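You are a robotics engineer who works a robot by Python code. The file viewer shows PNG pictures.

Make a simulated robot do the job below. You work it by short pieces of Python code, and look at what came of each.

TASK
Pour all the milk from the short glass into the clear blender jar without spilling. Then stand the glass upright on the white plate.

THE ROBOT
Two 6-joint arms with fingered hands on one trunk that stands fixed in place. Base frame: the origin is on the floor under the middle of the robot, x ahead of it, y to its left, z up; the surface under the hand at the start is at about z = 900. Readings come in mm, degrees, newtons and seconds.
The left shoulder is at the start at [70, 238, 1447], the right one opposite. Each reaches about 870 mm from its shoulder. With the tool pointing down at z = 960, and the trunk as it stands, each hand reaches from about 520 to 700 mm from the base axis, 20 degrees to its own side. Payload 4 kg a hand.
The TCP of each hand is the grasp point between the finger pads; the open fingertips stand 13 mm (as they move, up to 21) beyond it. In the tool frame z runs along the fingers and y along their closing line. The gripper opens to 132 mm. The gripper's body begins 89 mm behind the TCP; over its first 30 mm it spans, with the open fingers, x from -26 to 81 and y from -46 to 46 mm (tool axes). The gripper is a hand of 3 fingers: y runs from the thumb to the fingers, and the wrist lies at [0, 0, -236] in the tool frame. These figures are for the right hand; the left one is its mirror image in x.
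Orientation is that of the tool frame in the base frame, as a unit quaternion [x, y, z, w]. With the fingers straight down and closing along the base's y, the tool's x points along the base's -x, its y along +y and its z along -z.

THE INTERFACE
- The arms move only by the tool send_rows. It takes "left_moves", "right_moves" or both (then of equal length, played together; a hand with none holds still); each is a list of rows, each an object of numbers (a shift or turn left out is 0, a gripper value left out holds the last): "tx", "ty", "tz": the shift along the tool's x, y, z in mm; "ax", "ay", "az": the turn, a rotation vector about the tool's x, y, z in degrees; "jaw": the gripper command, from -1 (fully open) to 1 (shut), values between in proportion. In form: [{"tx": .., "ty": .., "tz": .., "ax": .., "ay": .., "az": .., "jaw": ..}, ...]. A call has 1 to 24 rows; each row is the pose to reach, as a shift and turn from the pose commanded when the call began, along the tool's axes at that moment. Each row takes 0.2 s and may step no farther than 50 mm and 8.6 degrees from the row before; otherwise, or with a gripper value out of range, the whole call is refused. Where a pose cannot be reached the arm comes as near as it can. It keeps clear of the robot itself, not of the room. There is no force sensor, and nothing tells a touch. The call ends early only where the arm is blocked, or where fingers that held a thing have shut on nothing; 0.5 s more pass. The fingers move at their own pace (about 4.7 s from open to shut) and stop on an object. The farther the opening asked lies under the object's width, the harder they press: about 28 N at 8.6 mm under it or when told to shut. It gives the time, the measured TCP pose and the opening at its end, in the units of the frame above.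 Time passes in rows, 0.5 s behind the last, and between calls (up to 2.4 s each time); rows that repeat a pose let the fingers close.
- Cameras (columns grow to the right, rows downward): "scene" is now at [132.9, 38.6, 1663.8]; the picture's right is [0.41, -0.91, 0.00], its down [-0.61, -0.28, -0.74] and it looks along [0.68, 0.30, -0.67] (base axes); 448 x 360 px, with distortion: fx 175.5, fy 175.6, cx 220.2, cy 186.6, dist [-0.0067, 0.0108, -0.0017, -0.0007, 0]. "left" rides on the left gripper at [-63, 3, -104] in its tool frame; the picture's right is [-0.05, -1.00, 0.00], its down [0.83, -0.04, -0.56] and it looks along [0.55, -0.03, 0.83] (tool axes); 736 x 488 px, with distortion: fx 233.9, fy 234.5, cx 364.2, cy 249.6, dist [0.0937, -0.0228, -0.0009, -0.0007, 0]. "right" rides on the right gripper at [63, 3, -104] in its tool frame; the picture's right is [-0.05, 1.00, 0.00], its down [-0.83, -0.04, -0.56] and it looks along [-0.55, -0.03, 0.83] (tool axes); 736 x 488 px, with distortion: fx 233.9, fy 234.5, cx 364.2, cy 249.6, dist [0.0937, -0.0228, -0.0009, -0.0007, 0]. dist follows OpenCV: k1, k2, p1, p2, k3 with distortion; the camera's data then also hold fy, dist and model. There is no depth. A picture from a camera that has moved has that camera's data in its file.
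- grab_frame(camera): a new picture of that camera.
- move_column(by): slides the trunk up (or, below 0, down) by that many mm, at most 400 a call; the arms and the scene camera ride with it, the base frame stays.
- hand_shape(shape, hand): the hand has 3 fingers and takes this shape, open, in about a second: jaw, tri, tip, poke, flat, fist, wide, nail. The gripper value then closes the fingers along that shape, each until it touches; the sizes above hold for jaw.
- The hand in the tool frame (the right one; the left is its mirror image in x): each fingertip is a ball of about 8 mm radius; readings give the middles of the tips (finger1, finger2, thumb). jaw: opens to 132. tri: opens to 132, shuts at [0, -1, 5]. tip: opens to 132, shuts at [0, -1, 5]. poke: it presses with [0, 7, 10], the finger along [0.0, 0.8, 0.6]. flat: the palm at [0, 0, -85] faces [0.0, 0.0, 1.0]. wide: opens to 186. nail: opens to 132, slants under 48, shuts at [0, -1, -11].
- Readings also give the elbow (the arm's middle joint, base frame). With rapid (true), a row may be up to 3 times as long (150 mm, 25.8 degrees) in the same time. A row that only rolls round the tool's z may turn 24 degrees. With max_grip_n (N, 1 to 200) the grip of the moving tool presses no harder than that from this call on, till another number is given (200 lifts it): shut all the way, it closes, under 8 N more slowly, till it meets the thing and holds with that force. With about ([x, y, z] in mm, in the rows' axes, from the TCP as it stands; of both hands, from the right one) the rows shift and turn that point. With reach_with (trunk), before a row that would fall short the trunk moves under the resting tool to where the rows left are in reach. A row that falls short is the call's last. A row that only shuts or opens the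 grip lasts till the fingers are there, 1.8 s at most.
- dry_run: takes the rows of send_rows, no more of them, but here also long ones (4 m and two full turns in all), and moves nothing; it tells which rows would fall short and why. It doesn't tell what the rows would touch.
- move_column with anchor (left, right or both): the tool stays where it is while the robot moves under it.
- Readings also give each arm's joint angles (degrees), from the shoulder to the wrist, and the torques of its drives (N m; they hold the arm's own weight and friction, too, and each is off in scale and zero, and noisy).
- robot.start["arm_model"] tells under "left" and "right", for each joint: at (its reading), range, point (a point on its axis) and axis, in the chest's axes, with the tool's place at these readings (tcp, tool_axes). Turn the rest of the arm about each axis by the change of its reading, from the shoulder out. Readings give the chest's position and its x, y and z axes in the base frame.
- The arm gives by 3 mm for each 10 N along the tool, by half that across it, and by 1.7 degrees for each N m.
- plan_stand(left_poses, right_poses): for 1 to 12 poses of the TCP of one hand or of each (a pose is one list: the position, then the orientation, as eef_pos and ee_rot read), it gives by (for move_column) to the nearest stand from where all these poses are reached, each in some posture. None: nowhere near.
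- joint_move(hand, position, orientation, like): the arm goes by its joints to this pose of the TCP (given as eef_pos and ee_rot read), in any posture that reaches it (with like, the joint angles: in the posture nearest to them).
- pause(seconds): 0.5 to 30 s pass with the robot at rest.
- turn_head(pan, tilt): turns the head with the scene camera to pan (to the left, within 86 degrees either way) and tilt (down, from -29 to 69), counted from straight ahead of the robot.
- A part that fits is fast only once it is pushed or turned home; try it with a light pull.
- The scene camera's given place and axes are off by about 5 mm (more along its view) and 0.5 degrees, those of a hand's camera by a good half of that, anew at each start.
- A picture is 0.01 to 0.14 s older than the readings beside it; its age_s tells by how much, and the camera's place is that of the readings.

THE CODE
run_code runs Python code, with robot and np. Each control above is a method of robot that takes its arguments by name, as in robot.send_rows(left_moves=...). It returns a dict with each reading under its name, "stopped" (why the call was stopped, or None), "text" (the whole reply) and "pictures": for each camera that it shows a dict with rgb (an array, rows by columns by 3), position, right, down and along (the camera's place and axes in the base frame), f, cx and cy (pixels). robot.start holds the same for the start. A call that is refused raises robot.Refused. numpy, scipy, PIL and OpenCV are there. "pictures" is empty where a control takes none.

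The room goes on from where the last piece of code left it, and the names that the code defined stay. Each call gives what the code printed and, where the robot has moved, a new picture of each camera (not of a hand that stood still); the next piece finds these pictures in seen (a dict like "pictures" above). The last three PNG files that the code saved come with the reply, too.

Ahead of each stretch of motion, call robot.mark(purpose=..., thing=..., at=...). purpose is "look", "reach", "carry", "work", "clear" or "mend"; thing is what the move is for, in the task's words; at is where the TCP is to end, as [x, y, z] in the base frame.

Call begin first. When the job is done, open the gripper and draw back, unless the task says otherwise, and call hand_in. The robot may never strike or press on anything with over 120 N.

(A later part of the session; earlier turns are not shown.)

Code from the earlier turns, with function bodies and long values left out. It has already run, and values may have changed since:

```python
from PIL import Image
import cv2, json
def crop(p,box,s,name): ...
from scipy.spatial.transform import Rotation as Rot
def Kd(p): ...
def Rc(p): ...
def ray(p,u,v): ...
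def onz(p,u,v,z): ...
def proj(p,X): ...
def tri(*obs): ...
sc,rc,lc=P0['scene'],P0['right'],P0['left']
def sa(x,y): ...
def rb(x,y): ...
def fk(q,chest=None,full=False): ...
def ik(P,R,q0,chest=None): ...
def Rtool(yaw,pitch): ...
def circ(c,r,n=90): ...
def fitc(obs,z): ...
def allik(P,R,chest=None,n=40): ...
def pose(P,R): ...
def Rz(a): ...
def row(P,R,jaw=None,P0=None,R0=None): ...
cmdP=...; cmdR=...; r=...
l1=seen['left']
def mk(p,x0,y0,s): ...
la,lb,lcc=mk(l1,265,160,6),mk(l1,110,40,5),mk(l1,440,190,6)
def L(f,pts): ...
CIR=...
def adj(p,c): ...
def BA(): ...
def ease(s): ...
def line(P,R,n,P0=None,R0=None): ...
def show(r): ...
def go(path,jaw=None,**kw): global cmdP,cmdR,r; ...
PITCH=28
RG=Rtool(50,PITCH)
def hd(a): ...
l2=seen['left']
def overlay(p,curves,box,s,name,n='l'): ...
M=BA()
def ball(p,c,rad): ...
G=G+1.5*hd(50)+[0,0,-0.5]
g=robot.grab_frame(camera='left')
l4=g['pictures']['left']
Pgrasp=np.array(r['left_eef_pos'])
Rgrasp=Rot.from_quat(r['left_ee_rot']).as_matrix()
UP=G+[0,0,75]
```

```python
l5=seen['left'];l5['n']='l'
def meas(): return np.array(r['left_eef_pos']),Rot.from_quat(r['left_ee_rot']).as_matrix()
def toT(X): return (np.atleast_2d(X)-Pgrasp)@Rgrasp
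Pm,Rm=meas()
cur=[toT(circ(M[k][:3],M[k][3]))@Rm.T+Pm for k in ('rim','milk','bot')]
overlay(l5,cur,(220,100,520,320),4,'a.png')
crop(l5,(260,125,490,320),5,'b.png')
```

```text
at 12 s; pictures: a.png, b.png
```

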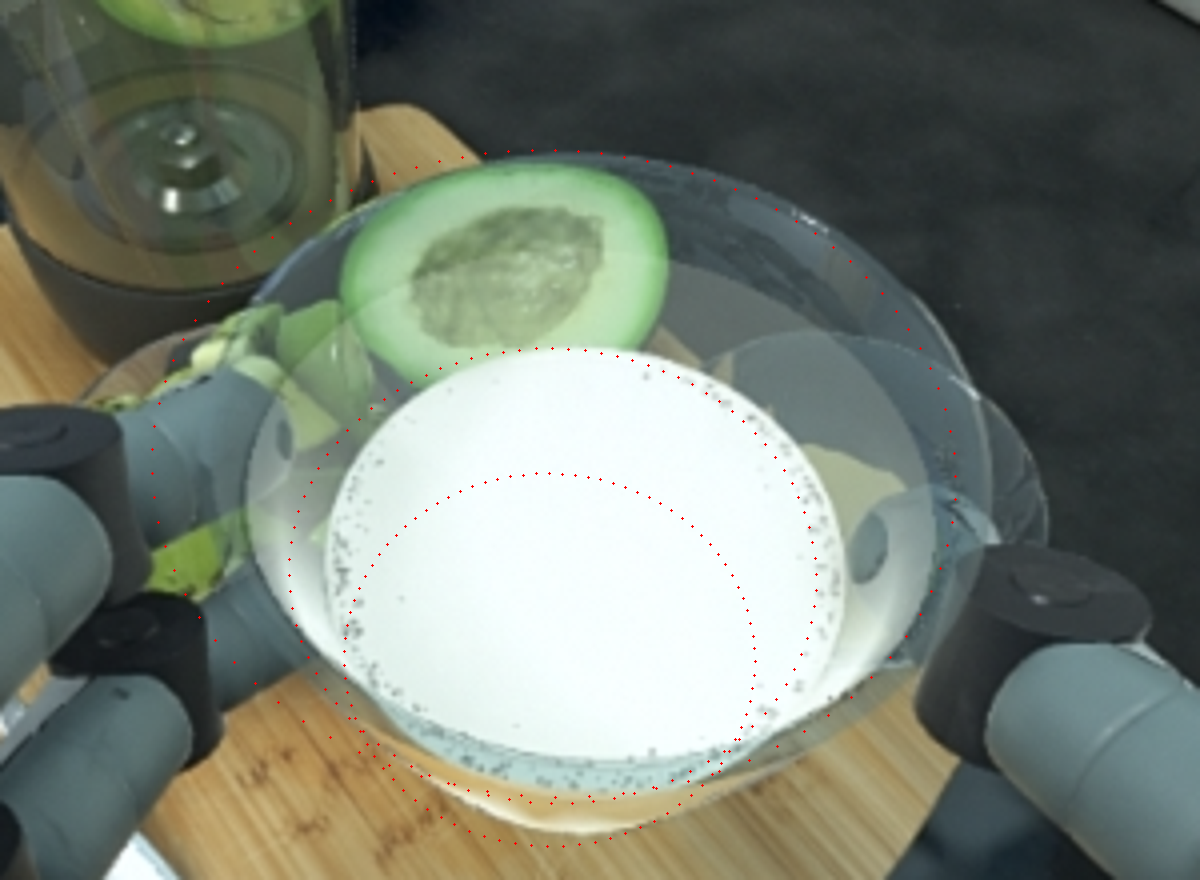

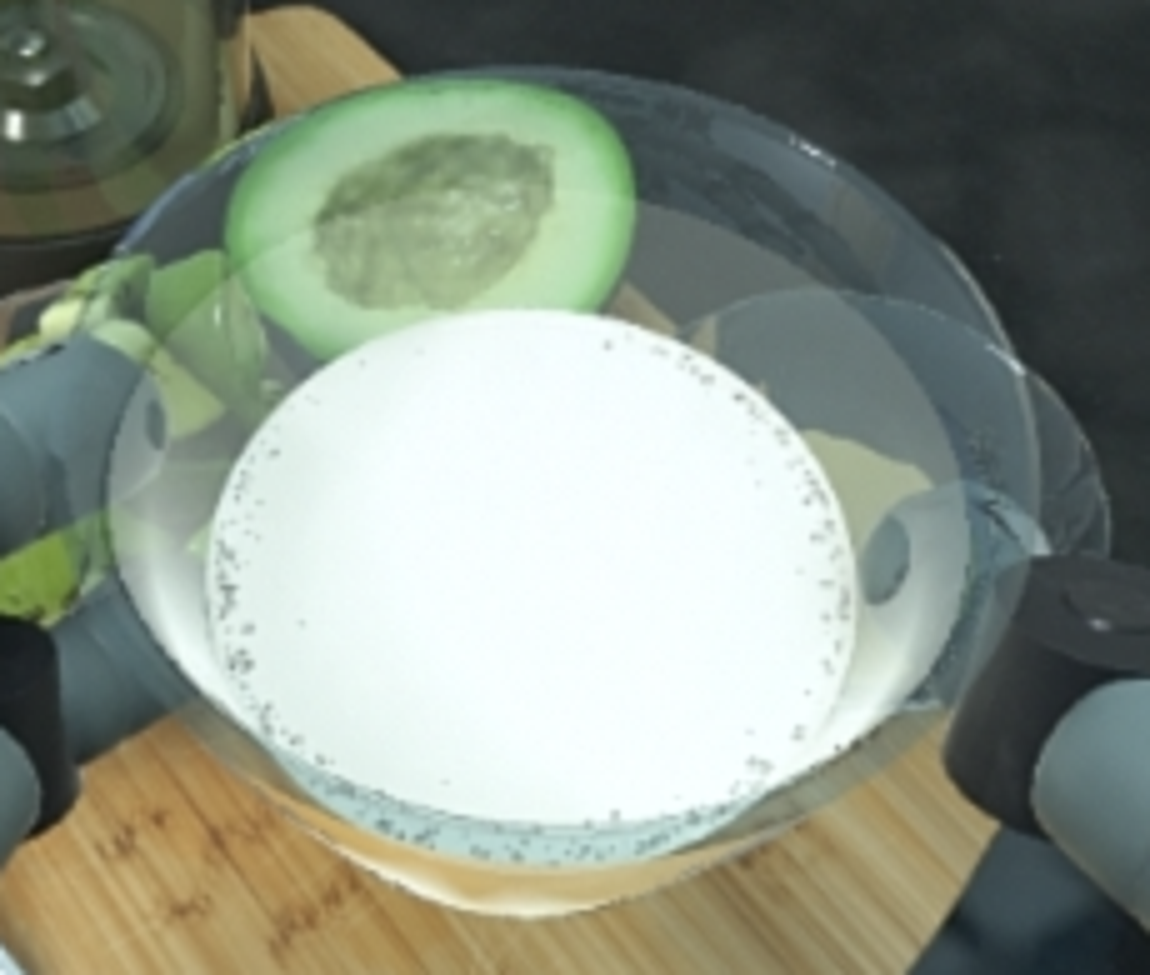

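```python
b5=mk(l5,260,125,5);pa=adj(l5,M['cam']['l'])
def rayT(p,u,v,Pm,Rm):
    q=adj(p,M['cam']['l']);return Rm.T@(q['position']-Pm),Rm.T@ray(q,u,v)
for u,v in [(486,247),(575,309)]:
    o,d=rayT(l5,u,v,Pm,Rm);print('knuckle',o+d*(-10-o[0])/d[0])
aT=Rgrasp.T@[0,0,1.];aT=Rot.from_rotvec(np.radians(1.5)*(Rgrasp.T@hd(50))).apply(aT)
cT=toT(M['rim'][:3])[0]+[0,-4,0];print(cT,aT*100)
def ring(c,a,rad,n=48):
    e1=np.cross(a,[0,1,0]);e1/=np.linalg.norm(e1);e2=np.cross(a,e1);t=np.linspace(0,2*np.pi,n)
    return c+rad*(np.outer(np.cos(t),e1)+np.outer(np.sin(t),e2))
def glassT(): return [ring(cT-aT*h,aT,np.interp(h,[0,26,54,70],[40.2,36,31.5,27])) for h in np.linspace(0,70,15)]
def seg(pts,rs):
    o=[]
    for i in range(len(pts)-1): o+=[np.r_[np.array(pts[i])*(1-s)+np.array(pts[i+1])*s,rs[i]*(1-s)+rs[i+1]*s] for s in np.linspace(0,1,8)]
    return np.array(o)
gp=np.vstack(glassT())
BODY=np.vstack([np.c_[gp,np.zeros(len(gp))],seg([(0,-42,4),(0,-48,-18),(0,-54,-52),(0,-35,-90)],[9,12,14,14]),
  seg([(-12,44,5),(-12,50,-18),(-12,54,-52),(-12,35,-90)],[9,12,14,14]),seg([(12,40,5),(12,48,-18),(12,54,-52),(12,35,-90)],[9,12,14,14]),
  seg([(0,-24,-110),(0,24,-110)],[30,30]),seg([(0,0,-135),(0,0,-260)],[46,55]),seg([(-70,3,-115),(-30,0,-130)],[22,15])])
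JC=M['jar'][:3];JR=M['jar'][3]
print('spout',onz(adj(l1,M['cam']['l']),*lb(893,360)[1:],1092),'handle',onz(adj(l1,M['cam']['l']),*lb(100,195)[1:],1075))
JAR=np.vstack([circ(JC,JR,120),circ(JC,JR-4,120),circ([JC[0],JC[1]-55,JC[2]],18,30)[15:],[[JC[0]+dx,JC[1]+dy,1085] for dx in(-25,-10,10) for dy in range(62,120,8)]])
def clear(P,R):
    X=BODY[:,:3]@R.T+P;D=np.linalg.norm(X[:,None]-JAR[None],axis=2).min(1)-BODY[:,3];return D.min()
def lipoff(R):
    a=R@aT;g=np.array([0,0,-1.]);d=g-a*(g@a);d/=np.linalg.norm(d);return R@cT+39*d,np.degrees(np.arccos(a[2])),np.degrees(np.arctan2(a[1],a[0]))
RB=Rtool(55,PITCH)
def pourpose(phi):
    R=RB@Rz(phi);off,tilt,az=lipoff(R)
    back=np.interp(tilt,[20,38,65,120],[12,5,12,10]);h=np.interp(tilt,[20,40,55,70,85,120],[80,58,44,33,28,28])
    return JC-back*hd(-52)+[0,0,h]-off,R
q=np.array([5,45,0,97,-15,-70,140])
for phi in range(20,150,10):
    P,R=pourpose(phi);q,e=ik(P,R,q);print(phi,P,np.round(lipoff(R)[1:]),round(clear(P,R)),q,round(e))
```

```text
knuckle [-10.  -51.8 -19.4]
knuckle [-10.  -62.8 -51.8]
[-23.5  -3.3 -10.3] [-88.2  -2.6 -47.1]
spout [ 621.9  512.1 1092. ] handle [ 589.1  687.3 1075. ]
20 [ 559.   622.  1161.4] [ 19. -40.] 20 [  6.8  44.5   0.   98.3  -8.9 -71.6 134. ] 0
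30 [ 561.5  621.9 1160.2] [ 28. -43.] 16 [  7.3  43.9   0.   97.7  -9.3 -71.3 123.6] 0
40 [ 565.1  620.9 1158.1] [ 37. -45.] 13 [  8.2  42.8   0.   96.8 -10.1 -70.9 112.9] 0
50 [ 566.8  622.8 1156.8] [ 45. -48.] 13 [  8.5  42.6   0.   96.1 -10.2 -70.4 102.7] 0
60 [ 568.7  624.5 1155.9] [ 54. -51.] 16 [  8.9  42.4   0.   95.4 -10.4 -70.   92.5] 0
70 [ 571.2  625.3 1156. ] [ 62. -54.] 20 [  9.5  42.    0.   94.7 -10.6 -69.7  82. ] 0
80 [ 575.3  623.8 1156. ] [ 71. -57.] 22 [ 10.5  41.    0.   94.1 -11.2 -69.6  71.3] 0
90 [ 580.   620.9 1158.4] [ 79. -61.] 23 [ 11.7  40.    0.   93.6 -11.8 -69.9  60.3] 0
100 [ 584.8  617.1 1160.5] [ 86. -65.] 25 [ 12.8  38.8   0.   93.2 -12.6 -70.2  49.4] 0
110 [ 589.2  612.8 1163.8] [ 94. -70.] 29 [ 14.   37.8   0.   93.  -13.3 -70.7  38.4] 0
120 [ 593.1  608.  1166.3] [101. -75.] 34 [ 14.9  36.7   0.   92.9 -14.2 -71.2  27.6] 0
130 [ 596.2  603.  1167.9] [107. -81.] 39 [ 15.6  35.6   0.   92.9 -15.  -71.7  17. ] 0
140 [ 598.4  598.1 1168.8] [113. -89.] 44 [ 16.1  34.7   0.   93.  -15.8 -72.1   6.5] 0
at 12 s; pictures: none, as the robot has not moved
```

```python
BODY=np.vstack([BODY,seg([(0,-42,4),(0,-52,-19),(0,-63,-52),(0,-35,-90)],[9,12,14,14])])
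print([round(clear(*pourpose(f))) for f in range(10,150,10)])
def bez(Ps,s):
    Ps=[np.array(p,float) for p in Ps]
    while len(Ps)>1: Ps=[a*(1-s)+b*s for a,b in zip(Ps,Ps[1:])]
    return Ps[0]
def curve(Ps,n):
    t=np.linspace(0,1,300);X=np.array([bez(Ps,s) for s in t]);Ls=np.r_[0,np.cumsum(np.linalg.norm(np.diff(X,axis=0),axis=1))]
    return [(bez(Ps,np.interp(ease((i+1)/n)*Ls[-1],Ls,t)),ease((i+1)/n)) for i in range(n)]
PE,RE=pourpose(15);PE=PE+[0,0,4]
path=[(P,Rtool(50+5*s,PITCH)@Rz(15*ease(np.clip((s-.7)/.3,0,1)))) for P,s in curve([cmdP,cmdP+[0,5,140],[565,440,1185],PE],20)]
print([round(clear(*p)) for p in path],PE)
assert min(clear(*p) for p in path)>20
robot.mark(purpose='carry',thing='short glass of milk to the blender jar',at=PE.tolist())
go(path);
```

```text
[16, 20, 16, 13, 13, 16, 20, 18, 19, 21, 26, 32, 38, 44]
[93, 90, 88, 86, 86, 84, 79, 71, 58, 45, 37, 35, 34, 31, 29, 28, 26, 24, 23, 22] [ 559.2  620.5 1161.8]
stopped None clock 16.6
left_eef_pos [559.1, 620.8, 1162.5]
left_gripper_width 65.7
left_fingertips [[-11.8, 44.1, 5.3], [11.1, 39.6, 5.5], [-0.6, -41.6, 4.4]]
left_joint angles [5.9, 45.2, 0.0, 99.9, -8.6, -72.6, 140.0]
left_joint torques [11.65, 13.18, -0.21, 5.7, -1.1, 0.23, -0.06]
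chest position [4.5, 3.1, 1447.7]
err [-0.1  0.3  0.7] [-0.2 -0.1  0.1]
at 17 s; pictures: scene, left
```

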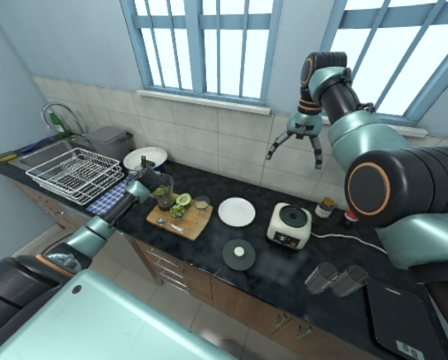

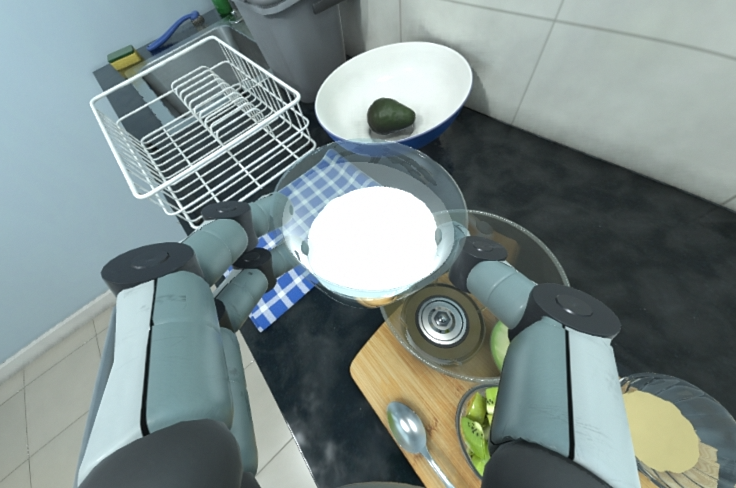

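```python
l6=seen['left'];l6['n']='l';Pm,Rm=meas()
overlay(l6,[circ(JC,JR),circ(JC,2,10),ring(cT,aT,40.2)@Rm.T+Pm,M['blade']],(260,125,600,400),4,'a.png')
```

```text
at 17 s; pictures: a.png
```

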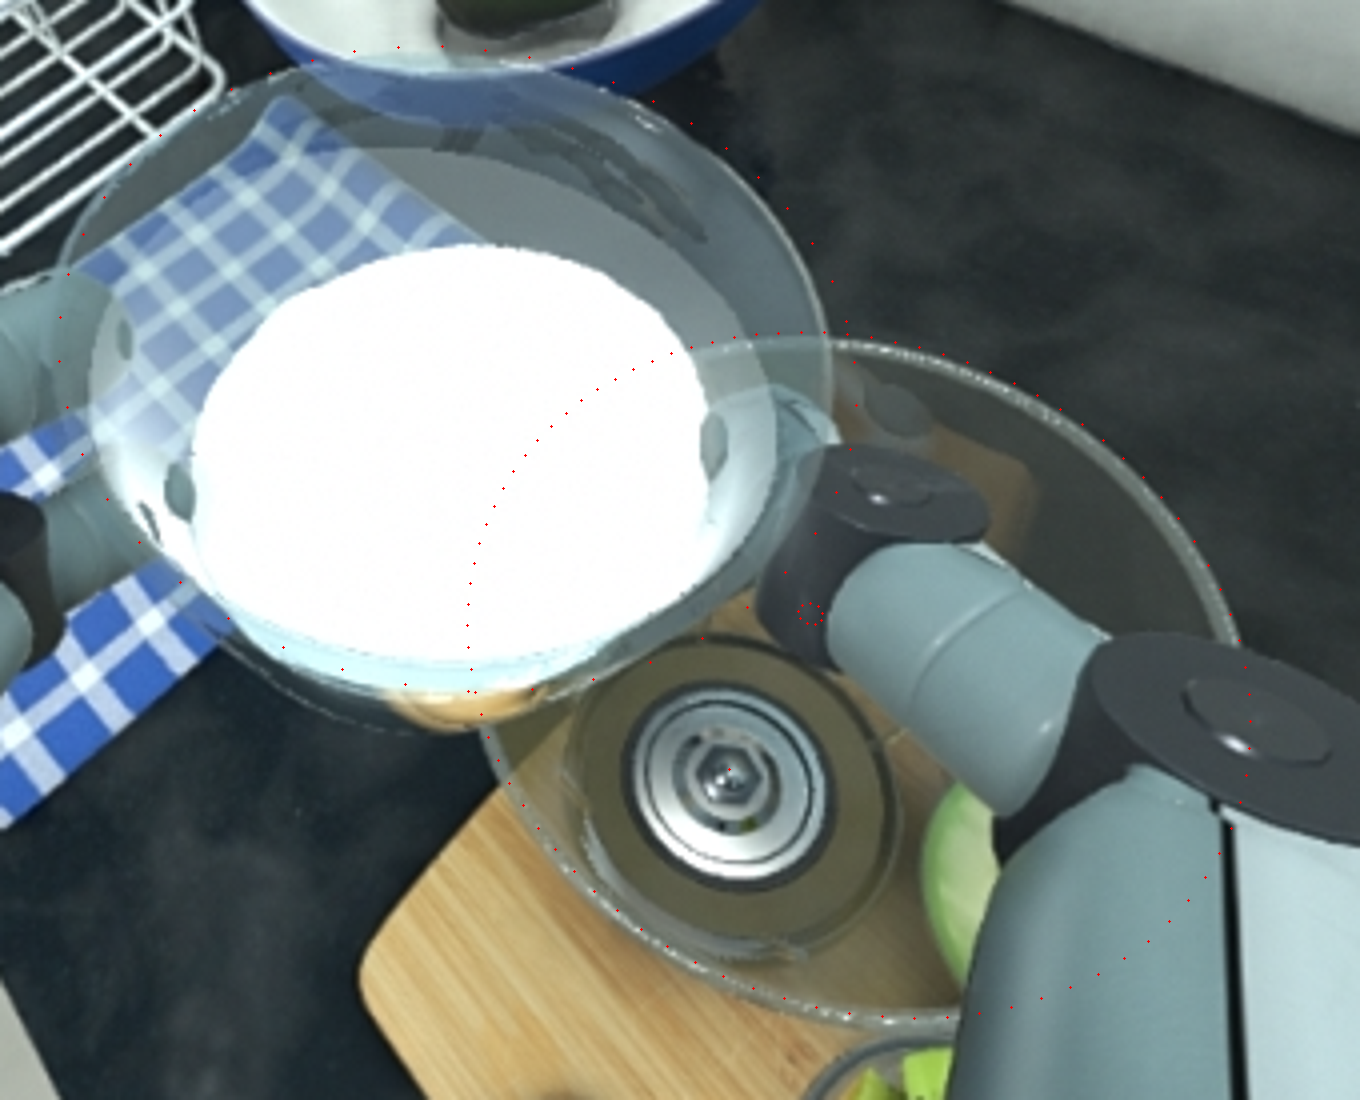

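```python
from scipy.interpolate import PchipInterpolator as PC
cT=cT+[0,1,0]
pit=PC([15,38,55,100,145],[28,39,39,34,31])
def pourpose(phi):
    R=Rtool(55,float(pit(phi)))@Rz(phi);off,tilt,az=lipoff(R)
    back=np.interp(tilt,[20,38,65,120],[12,6,12,10]);h=np.interp(tilt,[15,40,55,70,85,120],[86,58,43,32,26,26])
    return JC-back*hd(az)+[0,0,h]-off,R
TH=seg([(0,-42,4),(0,-52,-19),(0,-63,-52),(0,-35,-90)],[9,13,15,14])
for phi in [15,20,25,30,35,40,45,50,60,70,80,90,100,115,130,145]:
    P,R=pourpose(phi);q,e=ik(P,R,q);lip=P+lipoff(R)[0];X=TH[:,:3]@R.T+P
    print(phi,P,np.round(lipoff(R)[1:]),'clr',round(clear(P,R)),'thumb-stream',round((np.linalg.norm(X[:,:2]-lip[:2],axis=1)-TH[:,3]).min()),q,round(e))
```

```text
15 [ 558.   618.  1163.6] [ 15. -39.] clr 24 thumb-stream -5 [  6.7  44.4   0.   99.2  -9.  -72.4 139. ] 0
20 [ 552.   611.1 1162.6] [ 19. -30.] clr 21 thumb-stream 3 [  6.8  45.8   0.  100.8  -4.2 -75.7 133. ] 0
25 [ 550.5  607.4 1161.4] [ 24. -26.] clr 19 thumb-stream 9 [  7.9  46.5   0.  100.8  -0.3 -78.  126.6] 0
30 [ 551.2  606.5 1160.2] [ 28. -25.] clr 16 thumb-stream 13 [  9.3  46.8   0.  100.    2.5 -79.4 120.3] 0
35 [ 553.1  607.5 1159.1] [ 32. -27.] clr 14 thumb-stream 15 [ 10.4  46.7   0.   99.    4.  -79.9 114.2] 0
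40 [ 555.9  609.8 1158. ] [ 36. -30.] clr 12 thumb-stream 16 [ 11.2  46.4   0.   97.9   4.1 -79.6 108.5] 0
45 [ 558.   612.3 1156.9] [ 40. -34.] clr 12 thumb-stream 17 [ 11.6  46.1   0.   97.1   4.  -79.  103.1] 0
50 [ 559.5  614.9 1156.3] [ 44. -37.] clr 12 thumb-stream 17 [ 11.9  46.1   0.   96.4   4.  -78.6  97.8] 0
60 [ 563.1  619.2 1154.9] [ 52. -43.] clr 14 thumb-stream 19 [ 12.7  45.7   0.   95.    3.7 -77.7  87.2] 0
70 [ 567.6  622.5 1154.3] [ 59. -48.] clr 17 thumb-stream 21 [ 13.3  44.9   0.   93.8   2.3 -76.5  76.8] 0
80 [ 573.1  624.  1154.2] [ 67. -54.] clr 19 thumb-stream 23 [ 13.9  43.6   0.   92.8  -0.  -75.1  66.6] 0
90 [ 579.5  622.7 1155.4] [ 76. -59.] clr 21 thumb-stream 24 [ 14.7  42.    0.   92.   -2.7 -74.2  56.3] 0
100 [ 585.5  620.1 1156.8] [ 83. -65.] clr 22 thumb-stream 25 [ 15.6  40.4   0.   91.4  -5.1 -73.5  45.9] 0
115 [ 593.7  614.5 1161.3] [ 94. -73.] clr 28 thumb-stream 27 [ 17.1  38.3   0.   90.9  -7.9 -73.3  30.1] 0
130 [ 600.5  607.6 1164.6] [105. -82.] clr 36 thumb-stream 28 [ 18.2  36.3   0.   90.6 -10.5 -73.2  14.5] 0
145 [ 605.3  600.5 1166.2] [113. -93.] clr 44 thumb-stream 29 [ 18.8  34.5   0.   90.5 -12.8 -73.1  -0.8] 0
at 17 s; pictures: none, as the robot has not moved
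```

```python
prof=PC([0,1,3,8,24],[15,16.5,22,38,74])
pA=[pourpose(float(prof(i))) for i in range(1,25)]
prof2=PC([0,10,17,19],[74,100,138,145])
pB=[pourpose(float(prof2(i))) for i in range(1,20)];pB+=[pB[-1]]*3
print(robot.dry_run(left_moves=[row(*p) for p in (pA+pB)[::2]])['text'])
robot.mark(purpose='work',thing='pour the milk from the short glass into the blender jar',at=pB[-1][0].tolist())
rA=go(pA);rB=go(pB)
if 'left' in rA['pictures']: crop(rA['pictures']['left'],(200,60,640,420),3,'a.png')
```

```text
every row is in reach
left fingertips at the last pose, as now bent (base frame): [[648.0, 586.0, 1177.0], [638.0, 603.0, 1191.0], [572.0, 613.0, 1143.0]]
stopped None clock 22.1
left_eef_pos [569.5, 623.5, 1154.4]
left_gripper_width 65.6
left_fingertips [[-11.8, 44.1, 5.3], [11.8, 37.5, 5.1], [-0.6, -41.6, 4.4]]
left_joint angles [12.6, 45.1, 0.0, 95.0, 1.7, -76.7, 73.8]
left_joint torques [12.54, 12.38, -0.28, 5.85, -1.06, 0.33, 0.0]
chest position [4.6, 3.0, 1447.6]
err [-0.1  0.   0.1] [-0.1 -0.1  0.2]
stopped None clock 26.9
left_eef_pos [605.2, 600.4, 1165.3]
left_gripper_width 65.6
left_fingertips [[-11.8, 44.1, 5.3], [11.8, 37.5, 5.1], [-0.6, -41.6, 4.4]]
left_joint angles [18.1, 35.0, 0.0, 92.0, -12.6, -74.3, -0.5]
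left_joint torques [14.18, 10.52, -0.15, 6.59, -0.87, 0.29, 0.03]
chest position [4.6, 2.8, 1447.7]
err [-0.1 -0.1 -0.9] [-0.   0.3  0.3]
at 27 s; pictures: scene, left
```

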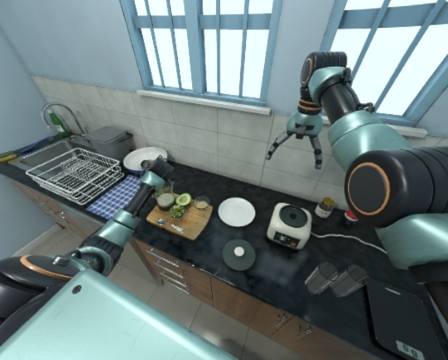

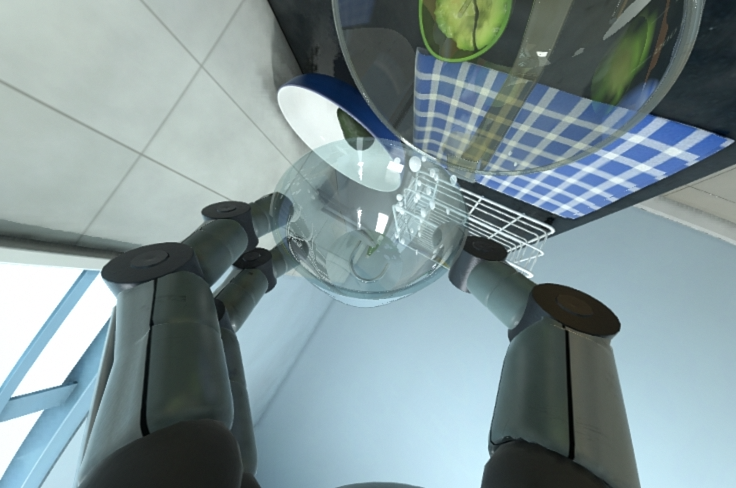

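```python
crop(seen['left'],(260,110,500,320),5,'a.png')
g=robot.grab_frame(camera='left');crop(g['pictures']['left'],(260,110,500,320),5,'b.png')
crop(seen['scene'],(120,145,230,250),9,'c.png')
```

```text
at 27 s; pictures: a.png, b.png, c.png
```

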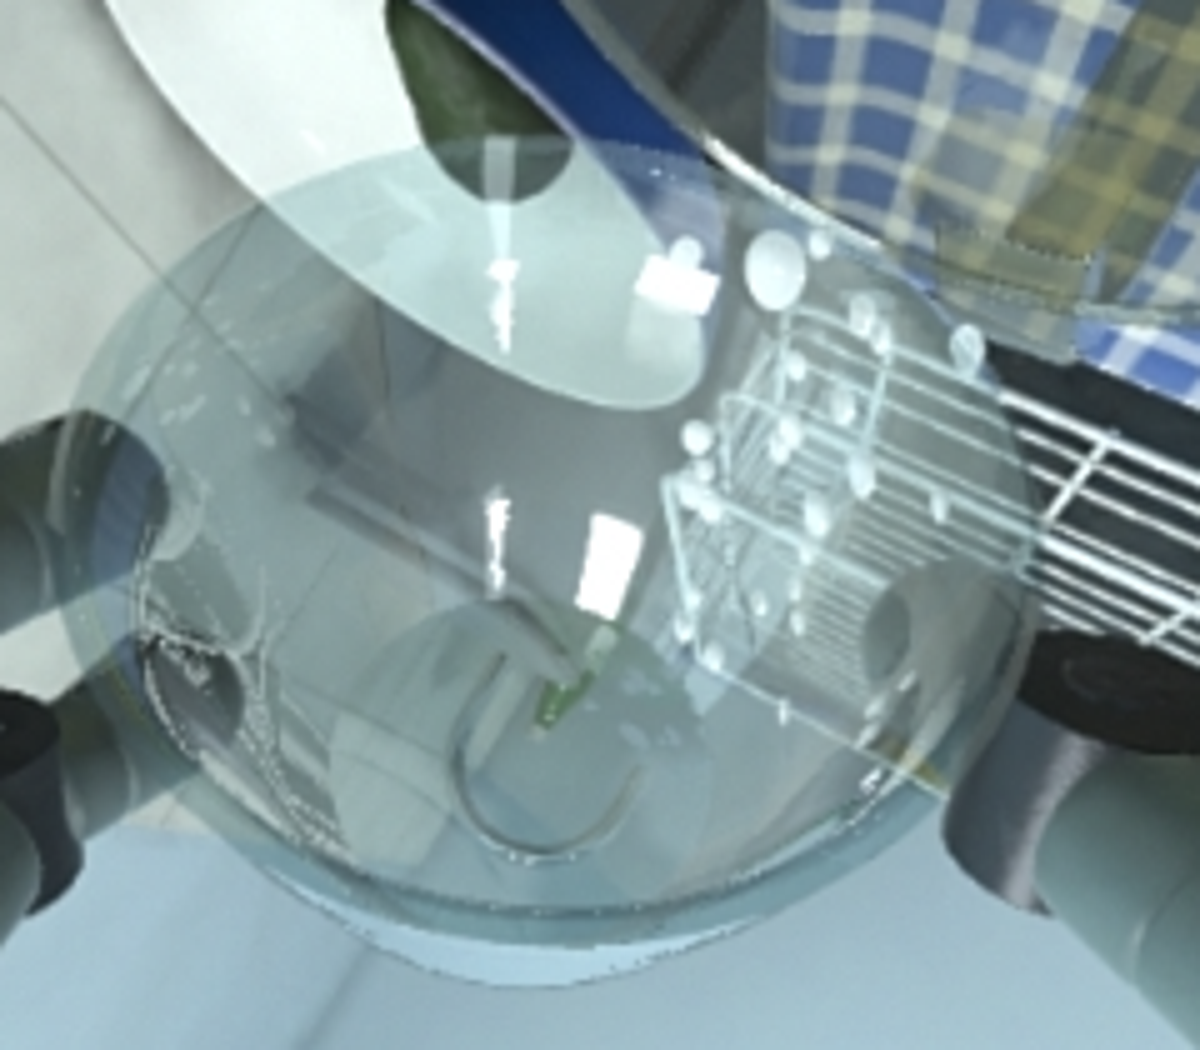

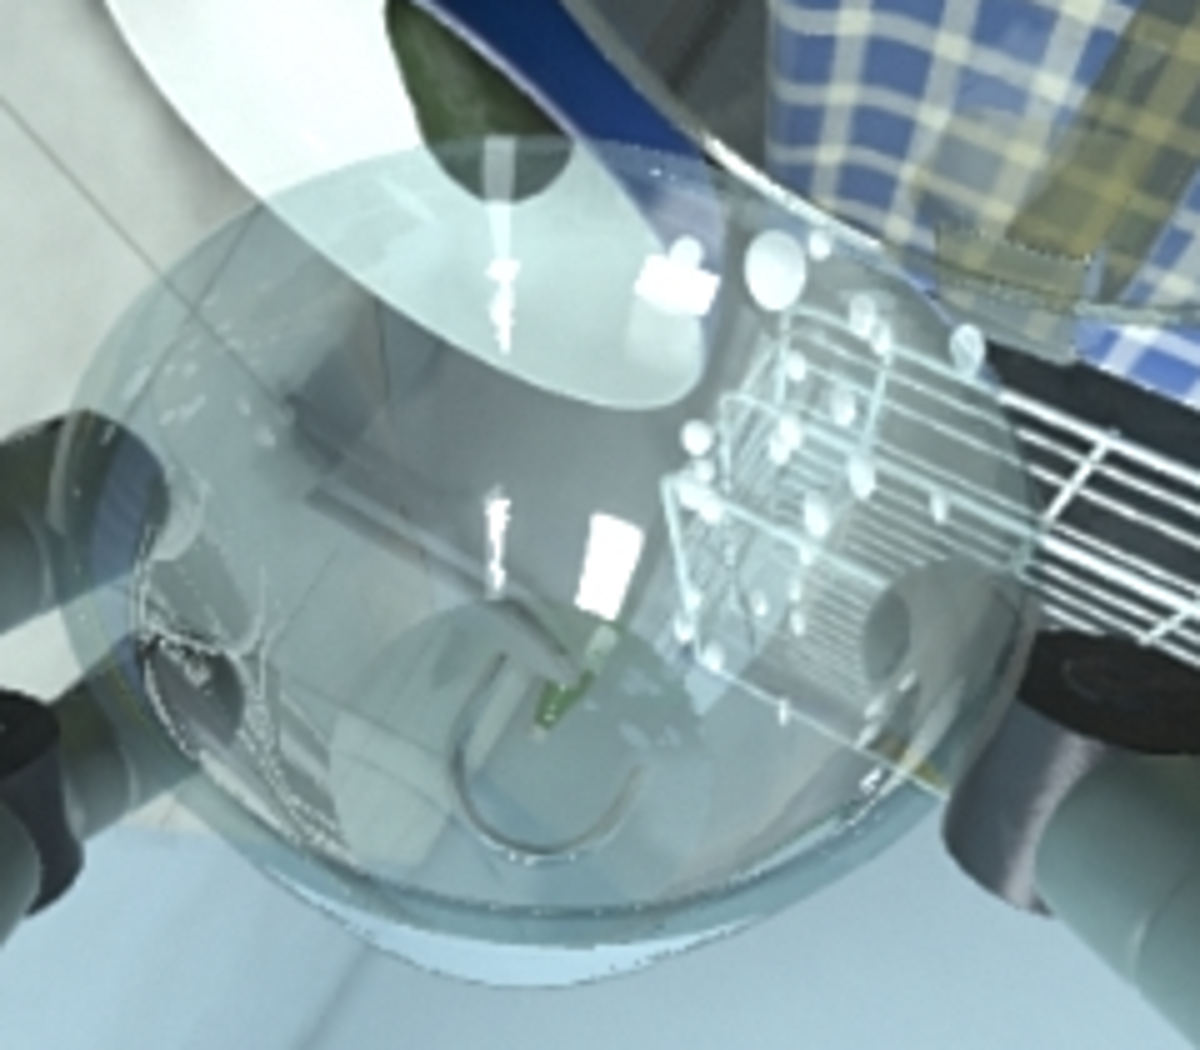

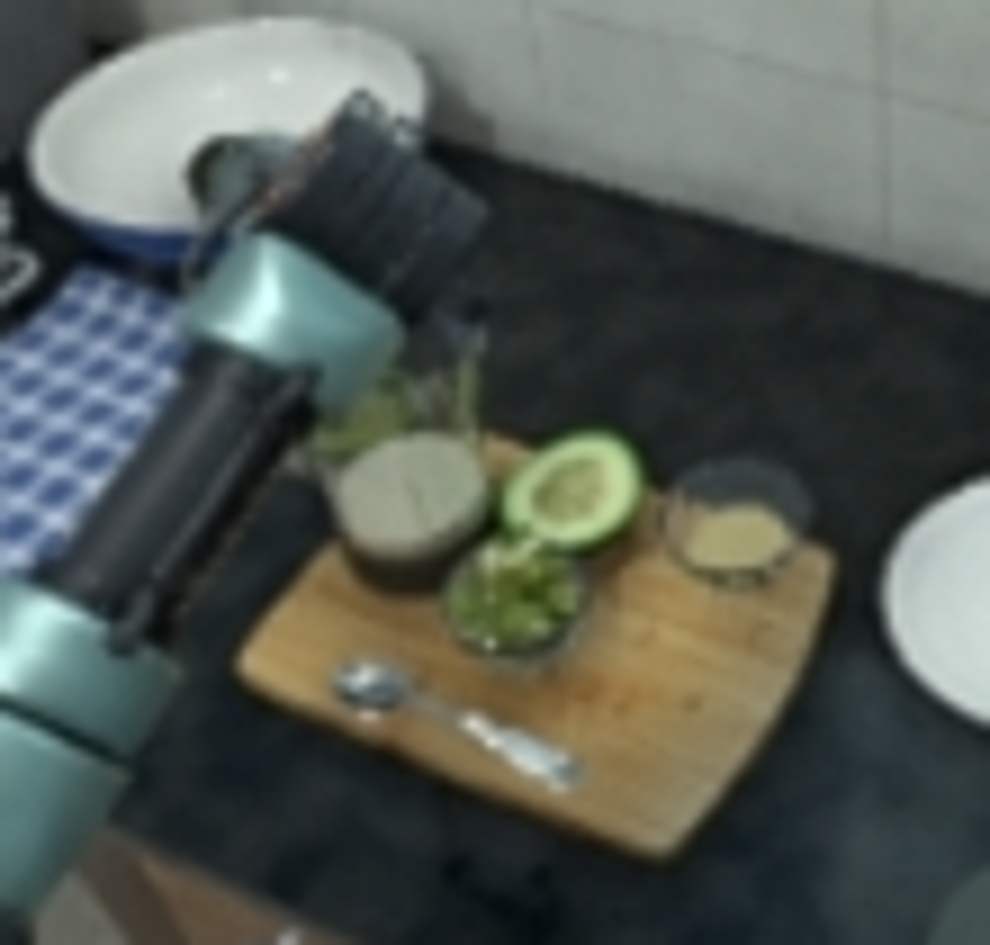

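```python
YP=0;RPl=Rtool(YP,PITCH);PLC=M['plate'][:2]
botT=cT-70*aT
HOV=np.r_[PLC-(RPl@botT)[:2],985.]
print(RPl@botT,HOV)
# roll back with the lip over the jar, rising a little
pr=PC([0,1,2,5,7],[145,137,119,58,22])
back=[]
for i in range(1,8):
    phi=float(pr(i));s=i/7
    R=Rtool(55,31-3*s)@Rz(phi);P=bez([cmdP,[580,622,1168],[572,618,1182],[580,590,1184]],s);back.append((P,R))
Ps=[back[-1][0],[605,490,1192],[700,235,1150],HOV]
t=np.linspace(0,1,300);X=np.array([bez(Ps,s) for s in t]);Ls=np.r_[0,np.cumsum(np.linalg.norm(np.diff(X,axis=0),axis=1))]
n=17
for i in range(1,n+1):
    u=i/n;s=ease(u)+0.45*u*(1-u)**2
    back.append((bez(Ps,np.interp(s*Ls[-1],Ls,t)),Rtool(55+(YP-55)*min(1,s*1.1),PITCH)@Rz([10,3][i-1] if i<3 else 0)))
q=np.array(r['left_joint angles']);pp,pR=cmdP,cmdR
for P,R in back:
    q,e=ik(P,R,q);lo_,tilt,az=lipoff(R)
    print(P,round(tilt),'lipr',round(np.linalg.norm((P+lo_-JC)[:2])),'clr',round(clear(P,R)),'step',round(np.linalg.norm(P-pp)),Rot.from_matrix(pR.T@R).as_rotvec(degrees=True),q,round(e));pp,pR=P,R
print(robot.dry_run(left_moves=[row(*p) for p in back])['text'])
print(robot.dry_run(left_moves=[row(*p) for p in back[1::2]+[(HOV-[0,0,20],RPl),(HOV-[0,0,40],RPl),(HOV+[-50,0,0],RPl),(HOV+[-90,30,120],RPl)]])['text'])
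```

```text
[  2.   -0.5 -44.4] [712.6 207.9 985. ]
[ 595.5  608.2 1167.6] 109 lipr 17 clr 40 step 13 [-0.3  0.3 -8. ] [ 16.7  37.1   0.   92.2 -11.1 -73.1   8.7] 0
[ 587.8  612.7 1170.2] 99 lipr 16 clr 36 step 9 [ -0.3   0.3 -18. ] [ 14.9  39.    0.   93.7  -9.9 -73.2  28. ] 0
[ 582.2  614.2 1173.3] 85 lipr 10 clr 35 step 7 [ -0.4   0.1 -20. ] [ 13.6  40.4   0.   95.1  -9.2 -73.5  49. ] 0
[ 578.6  612.7 1176.7] 68 lipr 3 clr 40 step 5 [ -0.4  -0.  -20.9] [ 12.8  41.    0.   96.5  -9.2 -74.1  70.5] 0
[ 577.1  608.1 1179.9] 52 lipr 9 clr 37 step 6 [ -0.4  -0.2 -20.1] [ 12.5  40.7   0.   97.7  -9.9 -74.8  90.7] 0
[ 577.6  600.5 1182.5] 36 lipr 17 clr 43 step 8 [ -0.3  -0.3 -18.5] [ 12.6  39.6   0.   98.7 -11.3 -75.6 108.9] 0
[ 580.  590. 1184.] 21 lipr 26 clr 48 step 11 [ -0.2  -0.4 -17.5] [ 13.1  37.5   0.   99.4 -13.4 -76.4 125.6] 0
[ 584.1  574.3 1184.8] 10 lipr 39 clr 49 step 16 [  1.7  -0.5 -11. ] [ 12.9  36.    0.  101.  -13.8 -76.3 135.9] 0
[ 590.3  552.9 1184.8] 4 lipr 60 clr 47 step 22 [ 2.4 -0.3 -5.7] [ 12.7  33.6   0.  102.8 -14.5 -75.7 140.4] 0
[ 598.4  526.5 1183.3] 1 lipr 88 clr 46 step 28 [ 3.  -0.1 -1.4] [ 12.7  30.4   0.  104.4 -15.4 -74.7 140.2] 0
[ 608.   496.3 1180.1] 1 lipr 121 clr 44 step 32 [ 3.5 -0.   1.9] [ 12.6  26.3   0.  105.7 -16.5 -73.  136.2] 0
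[ 619.   463.3 1174.8] 1 lipr 157 clr 45 step 35 [ 3.9 -0.   2.1] [ 12.7  21.7   0.  106.3 -17.6 -70.6 131.7] 0
[ 631.   428.4 1167.1] 1 lipr 195 clr 67 step 38 [4.2 0.  2.2] [ 12.7  16.7   0.  106.2 -18.4 -67.4 126.9] 0
[ 643.5  392.6 1156.8] 1 lipr 234 clr 90 step 39 [ 4.3 -0.   2.3] [ 12.7  11.8   0.  105.3 -18.7 -63.6 121.9] 0
[ 656.1  357.2 1143.6] 1 lipr 272 clr 116 step 40 [ 4.4 -0.   2.3] [ 12.7   7.3   0.  103.3 -18.5 -59.3 117. ] 0
[ 668.4  323.2 1127.5] 1 lipr 309 clr 142 step 40 [4.4 0.  2.3] [ 12.7   3.6   0.  100.5 -17.5 -54.6 112.2] 0
[ 679.9  292.  1108.4] 1 lipr 342 clr 167 step 38 [ 4.2 -0.   2.2] [ 12.9   0.7   0.   96.8 -15.8 -49.6 107.7] 0
[ 690.1  264.9 1086.7] 1 lipr 370 clr 188 step 36 [ 4.  -0.   2.1] [ 13.3  -1.3   0.   92.2 -13.3 -44.5 103.2] 0
[ 698.4  243.  1063.2] 1 lipr 393 clr 208 step 33 [3.7 0.  1.9] [ 13.9  -2.2   0.   87.2 -10.  -39.4  98.7] 0
[ 704.7  227.1 1039.6] 1 lipr 410 clr 224 step 29 [ 3.2 -0.   1.7] [ 14.6  -2.5   0.   81.9  -5.8 -34.5  93.8] 0
[ 708.7  216.9 1017.9] 1 lipr 420 clr 236 step 24 [1.6 0.  0.9] [ 15.4  -2.8   0.   76.8  -3.8 -30.2  91.3] 0
[ 711.1  211.2 1000.5] 1 lipr 426 clr 245 step 18 [0. 0. 0.] [ 16.2  -3.4   0.   72.5  -5.3 -26.8  92.3] 0
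[712.2 208.7 989.1] 1 lipr 429 clr 251 step 12 [0. 0. 0.] [ 16.8  -3.6   0.   69.6  -6.2 -24.5  93.1] 0
[712.6 207.9 985. ] 1 lipr 430 clr 252 step 4 [0. 0. 0.] [ 17.   -3.7   0.   68.6  -6.5 -23.6  93.4] 0
every row is in reach
left fingertips at the last pose, as now bent (base frame): [[723.0, 252.0, 993.0], [711.0, 246.0, 972.0], [716.0, 166.0, 983.0]]
every row is in reach
left fingertips at the last pose, as now bent (base frame): [[633.0, 282.0, 1113.0], [621.0, 276.0, 1092.0], [626.0, 196.0, 1103.0]]
at 27 s; pictures: scene
```

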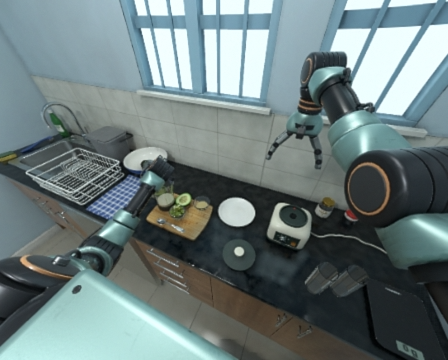

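```python
phis=[137,119,97,75,53,32,14]
b2_=[(back[i][0],Rtool(55,31)@Rz(phis[i])) for i in range(7)]
for i in range(1,n+1):
    u=i/n;s=ease(u)+0.45*u*(1-u)**2
    b2_.append((back[6+i][0],Rtool(55+(YP-55)*min(1,s*1.05),31-3*min(1,2*s))@Rz([7,2][i-1] if i<3 else 0)))
print(min(clear(*p) for p in b2_))
robot.mark(purpose='carry',thing='short glass to the white plate',at=HOV.tolist())
try: go(b2_)
except robot.Refused as ex: print('refused',ex)
```

```text
35.399749470682885
refused row 2 steps farther than a row can; nothing moved
at 27 s; pictures: scene
```

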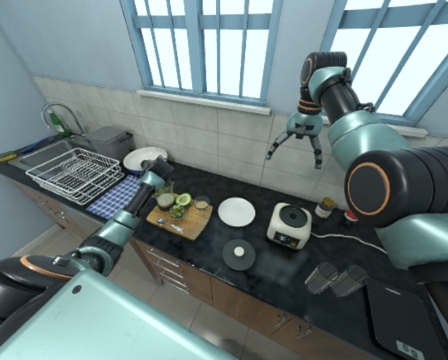

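```python
b3=[(cmdP.copy(),cmdR@Rz(f-145)) for f in [135,116,94,72,52,36]]
Ps=[cmdP,[612,520,1210],[700,235,1150],HOV]
t=np.linspace(0,1,300);X=np.array([bez(Ps,s) for s in t]);Ls=np.r_[0,np.cumsum(np.linalg.norm(np.diff(X,axis=0),axis=1))]
n=18;rl=[28,20,13,7,3,1]+[0]*12
for i in range(1,n+1):
    u=i/n;s=ease(u)+0.15*u*(1-u)**2
    b3.append((bez(Ps,np.interp(s*Ls[-1],Ls,t)),Rtool(55+(YP-55)*min(1,s*1.05),31-3*min(1,2*s))@Rz(rl[i-1])))
cl=[round(clear(*p)) for p in b3];print(cl,[round(np.linalg.norm((P+lipoff(R)[0]-JC)[:2])) for P,R in b3[:9]])
assert min(cl)>18
robot.mark(purpose='carry',thing='short glass to the white plate',at=HOV.tolist())
go(b3);
```

```text
[41, 35, 32, 31, 31, 31, 38, 48, 39, 40, 43, 46, 68, 90, 115, 142, 167, 189, 208, 224, 236, 245, 251, 252] [6, 8, 20, 31, 38, 41, 45, 53, 68]
stopped None clock 32.9
left_eef_pos [712.5, 207.9, 985.1]
left_gripper_width 65.6
left_fingertips [[-11.8, 44.1, 5.3], [11.8, 37.5, 5.1], [-0.6, -41.6, 4.4]]
left_joint angles [15.9, -3.8, 0.0, 70.3, -6.1, -23.9, 92.9]
left_joint torques [15.07, -0.13, 0.02, 7.5, -0.06, 0.74, -0.05]
chest position [5.3, 0.8, 1447.7]
err [-0.1 -0.   0.1] [-0.2 -0.3 -0.1]
at 33 s; pictures: scene, left
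```

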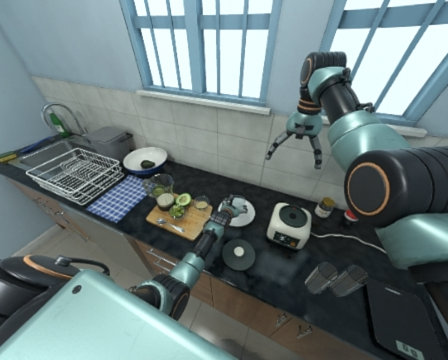

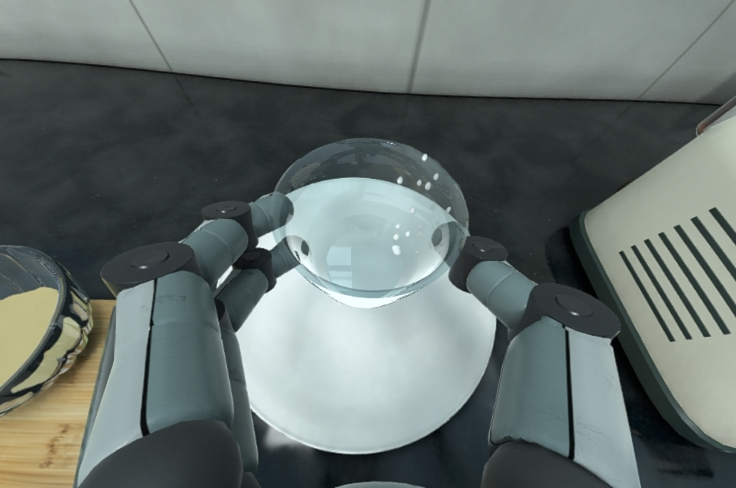

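```python
l7=seen['left'];l7['n']='l';Pm,Rm=meas()
overlay(l7,[circ(M['plate'][:3],M['plate'][3],200),ring(cT,aT,40.2)@Rm.T+Pm,ring(cT-70*aT,aT,25)@Rm.T+Pm],(200,120,540,470),3,'a.png')
# contrast-stretched plate views
def stretch(p,box,s,lo_,hi_,name):
    g=np.array(Image.fromarray(p['rgb']).crop(box)).astype(float)[:,:,0];g=cv2.GaussianBlur(g,(0,0),.7)
    Image.fromarray(np.clip((g-lo_)/(hi_-lo_)*255,0,255).astype('uint8')).resize((g.shape[1]*s,g.shape[0]*s),Image.BICUBIC).save(name)
stretch(rc,(395,90,520,215),8,215,255,'b.png');stretch(l2,(495,170,736,430),4,215,255,'c.png')
for z in (895,900,905,910):
    print(z,[onz(adj(p,M['cam'][p['n']]),u,v,z)[:2] for p,u,v in [(l7,409,93),(l1,581,162),(rc,418,258)]],[onz(adj(p,M['cam'][p['n']]),u,v,z)[:2] for p,u,v in [(l7,173,72),(l1,435,112),(l2,520,67),(l5,540,118)]])
```

```text
895 [array([1002.7,  145.1]), array([1003.9,  135.8]), array([990.7, 156.7])] [array([1004.6,  457. ]), array([1002.6,  444.4]), array([1011.7,  448.4]), array([1009.4,  444.8])]
900 [array([993.5, 146.8]), array([996.1, 138.8]), array([987. , 155.5])] [array([995.3, 450.6]), array([994.8, 443. ]), array([999.5, 445.3]), array([999.6, 442.6])]
905 [array([984.2, 148.6]), array([988.4, 141.9]), array([983.4, 154.3])] [array([986.1, 444.2]), array([987.1, 441.7]), array([987.3, 442.1]), array([989.9, 440.4])]
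910 [array([975. , 150.3]), array([980.7, 145. ]), array([979.7, 153.1])] [array([976.8, 437.8]), array([979.4, 440.4]), array([975.1, 439. ]), array([980.1, 438.2])]
at 33 s; pictures: a.png, b.png, c.png
```

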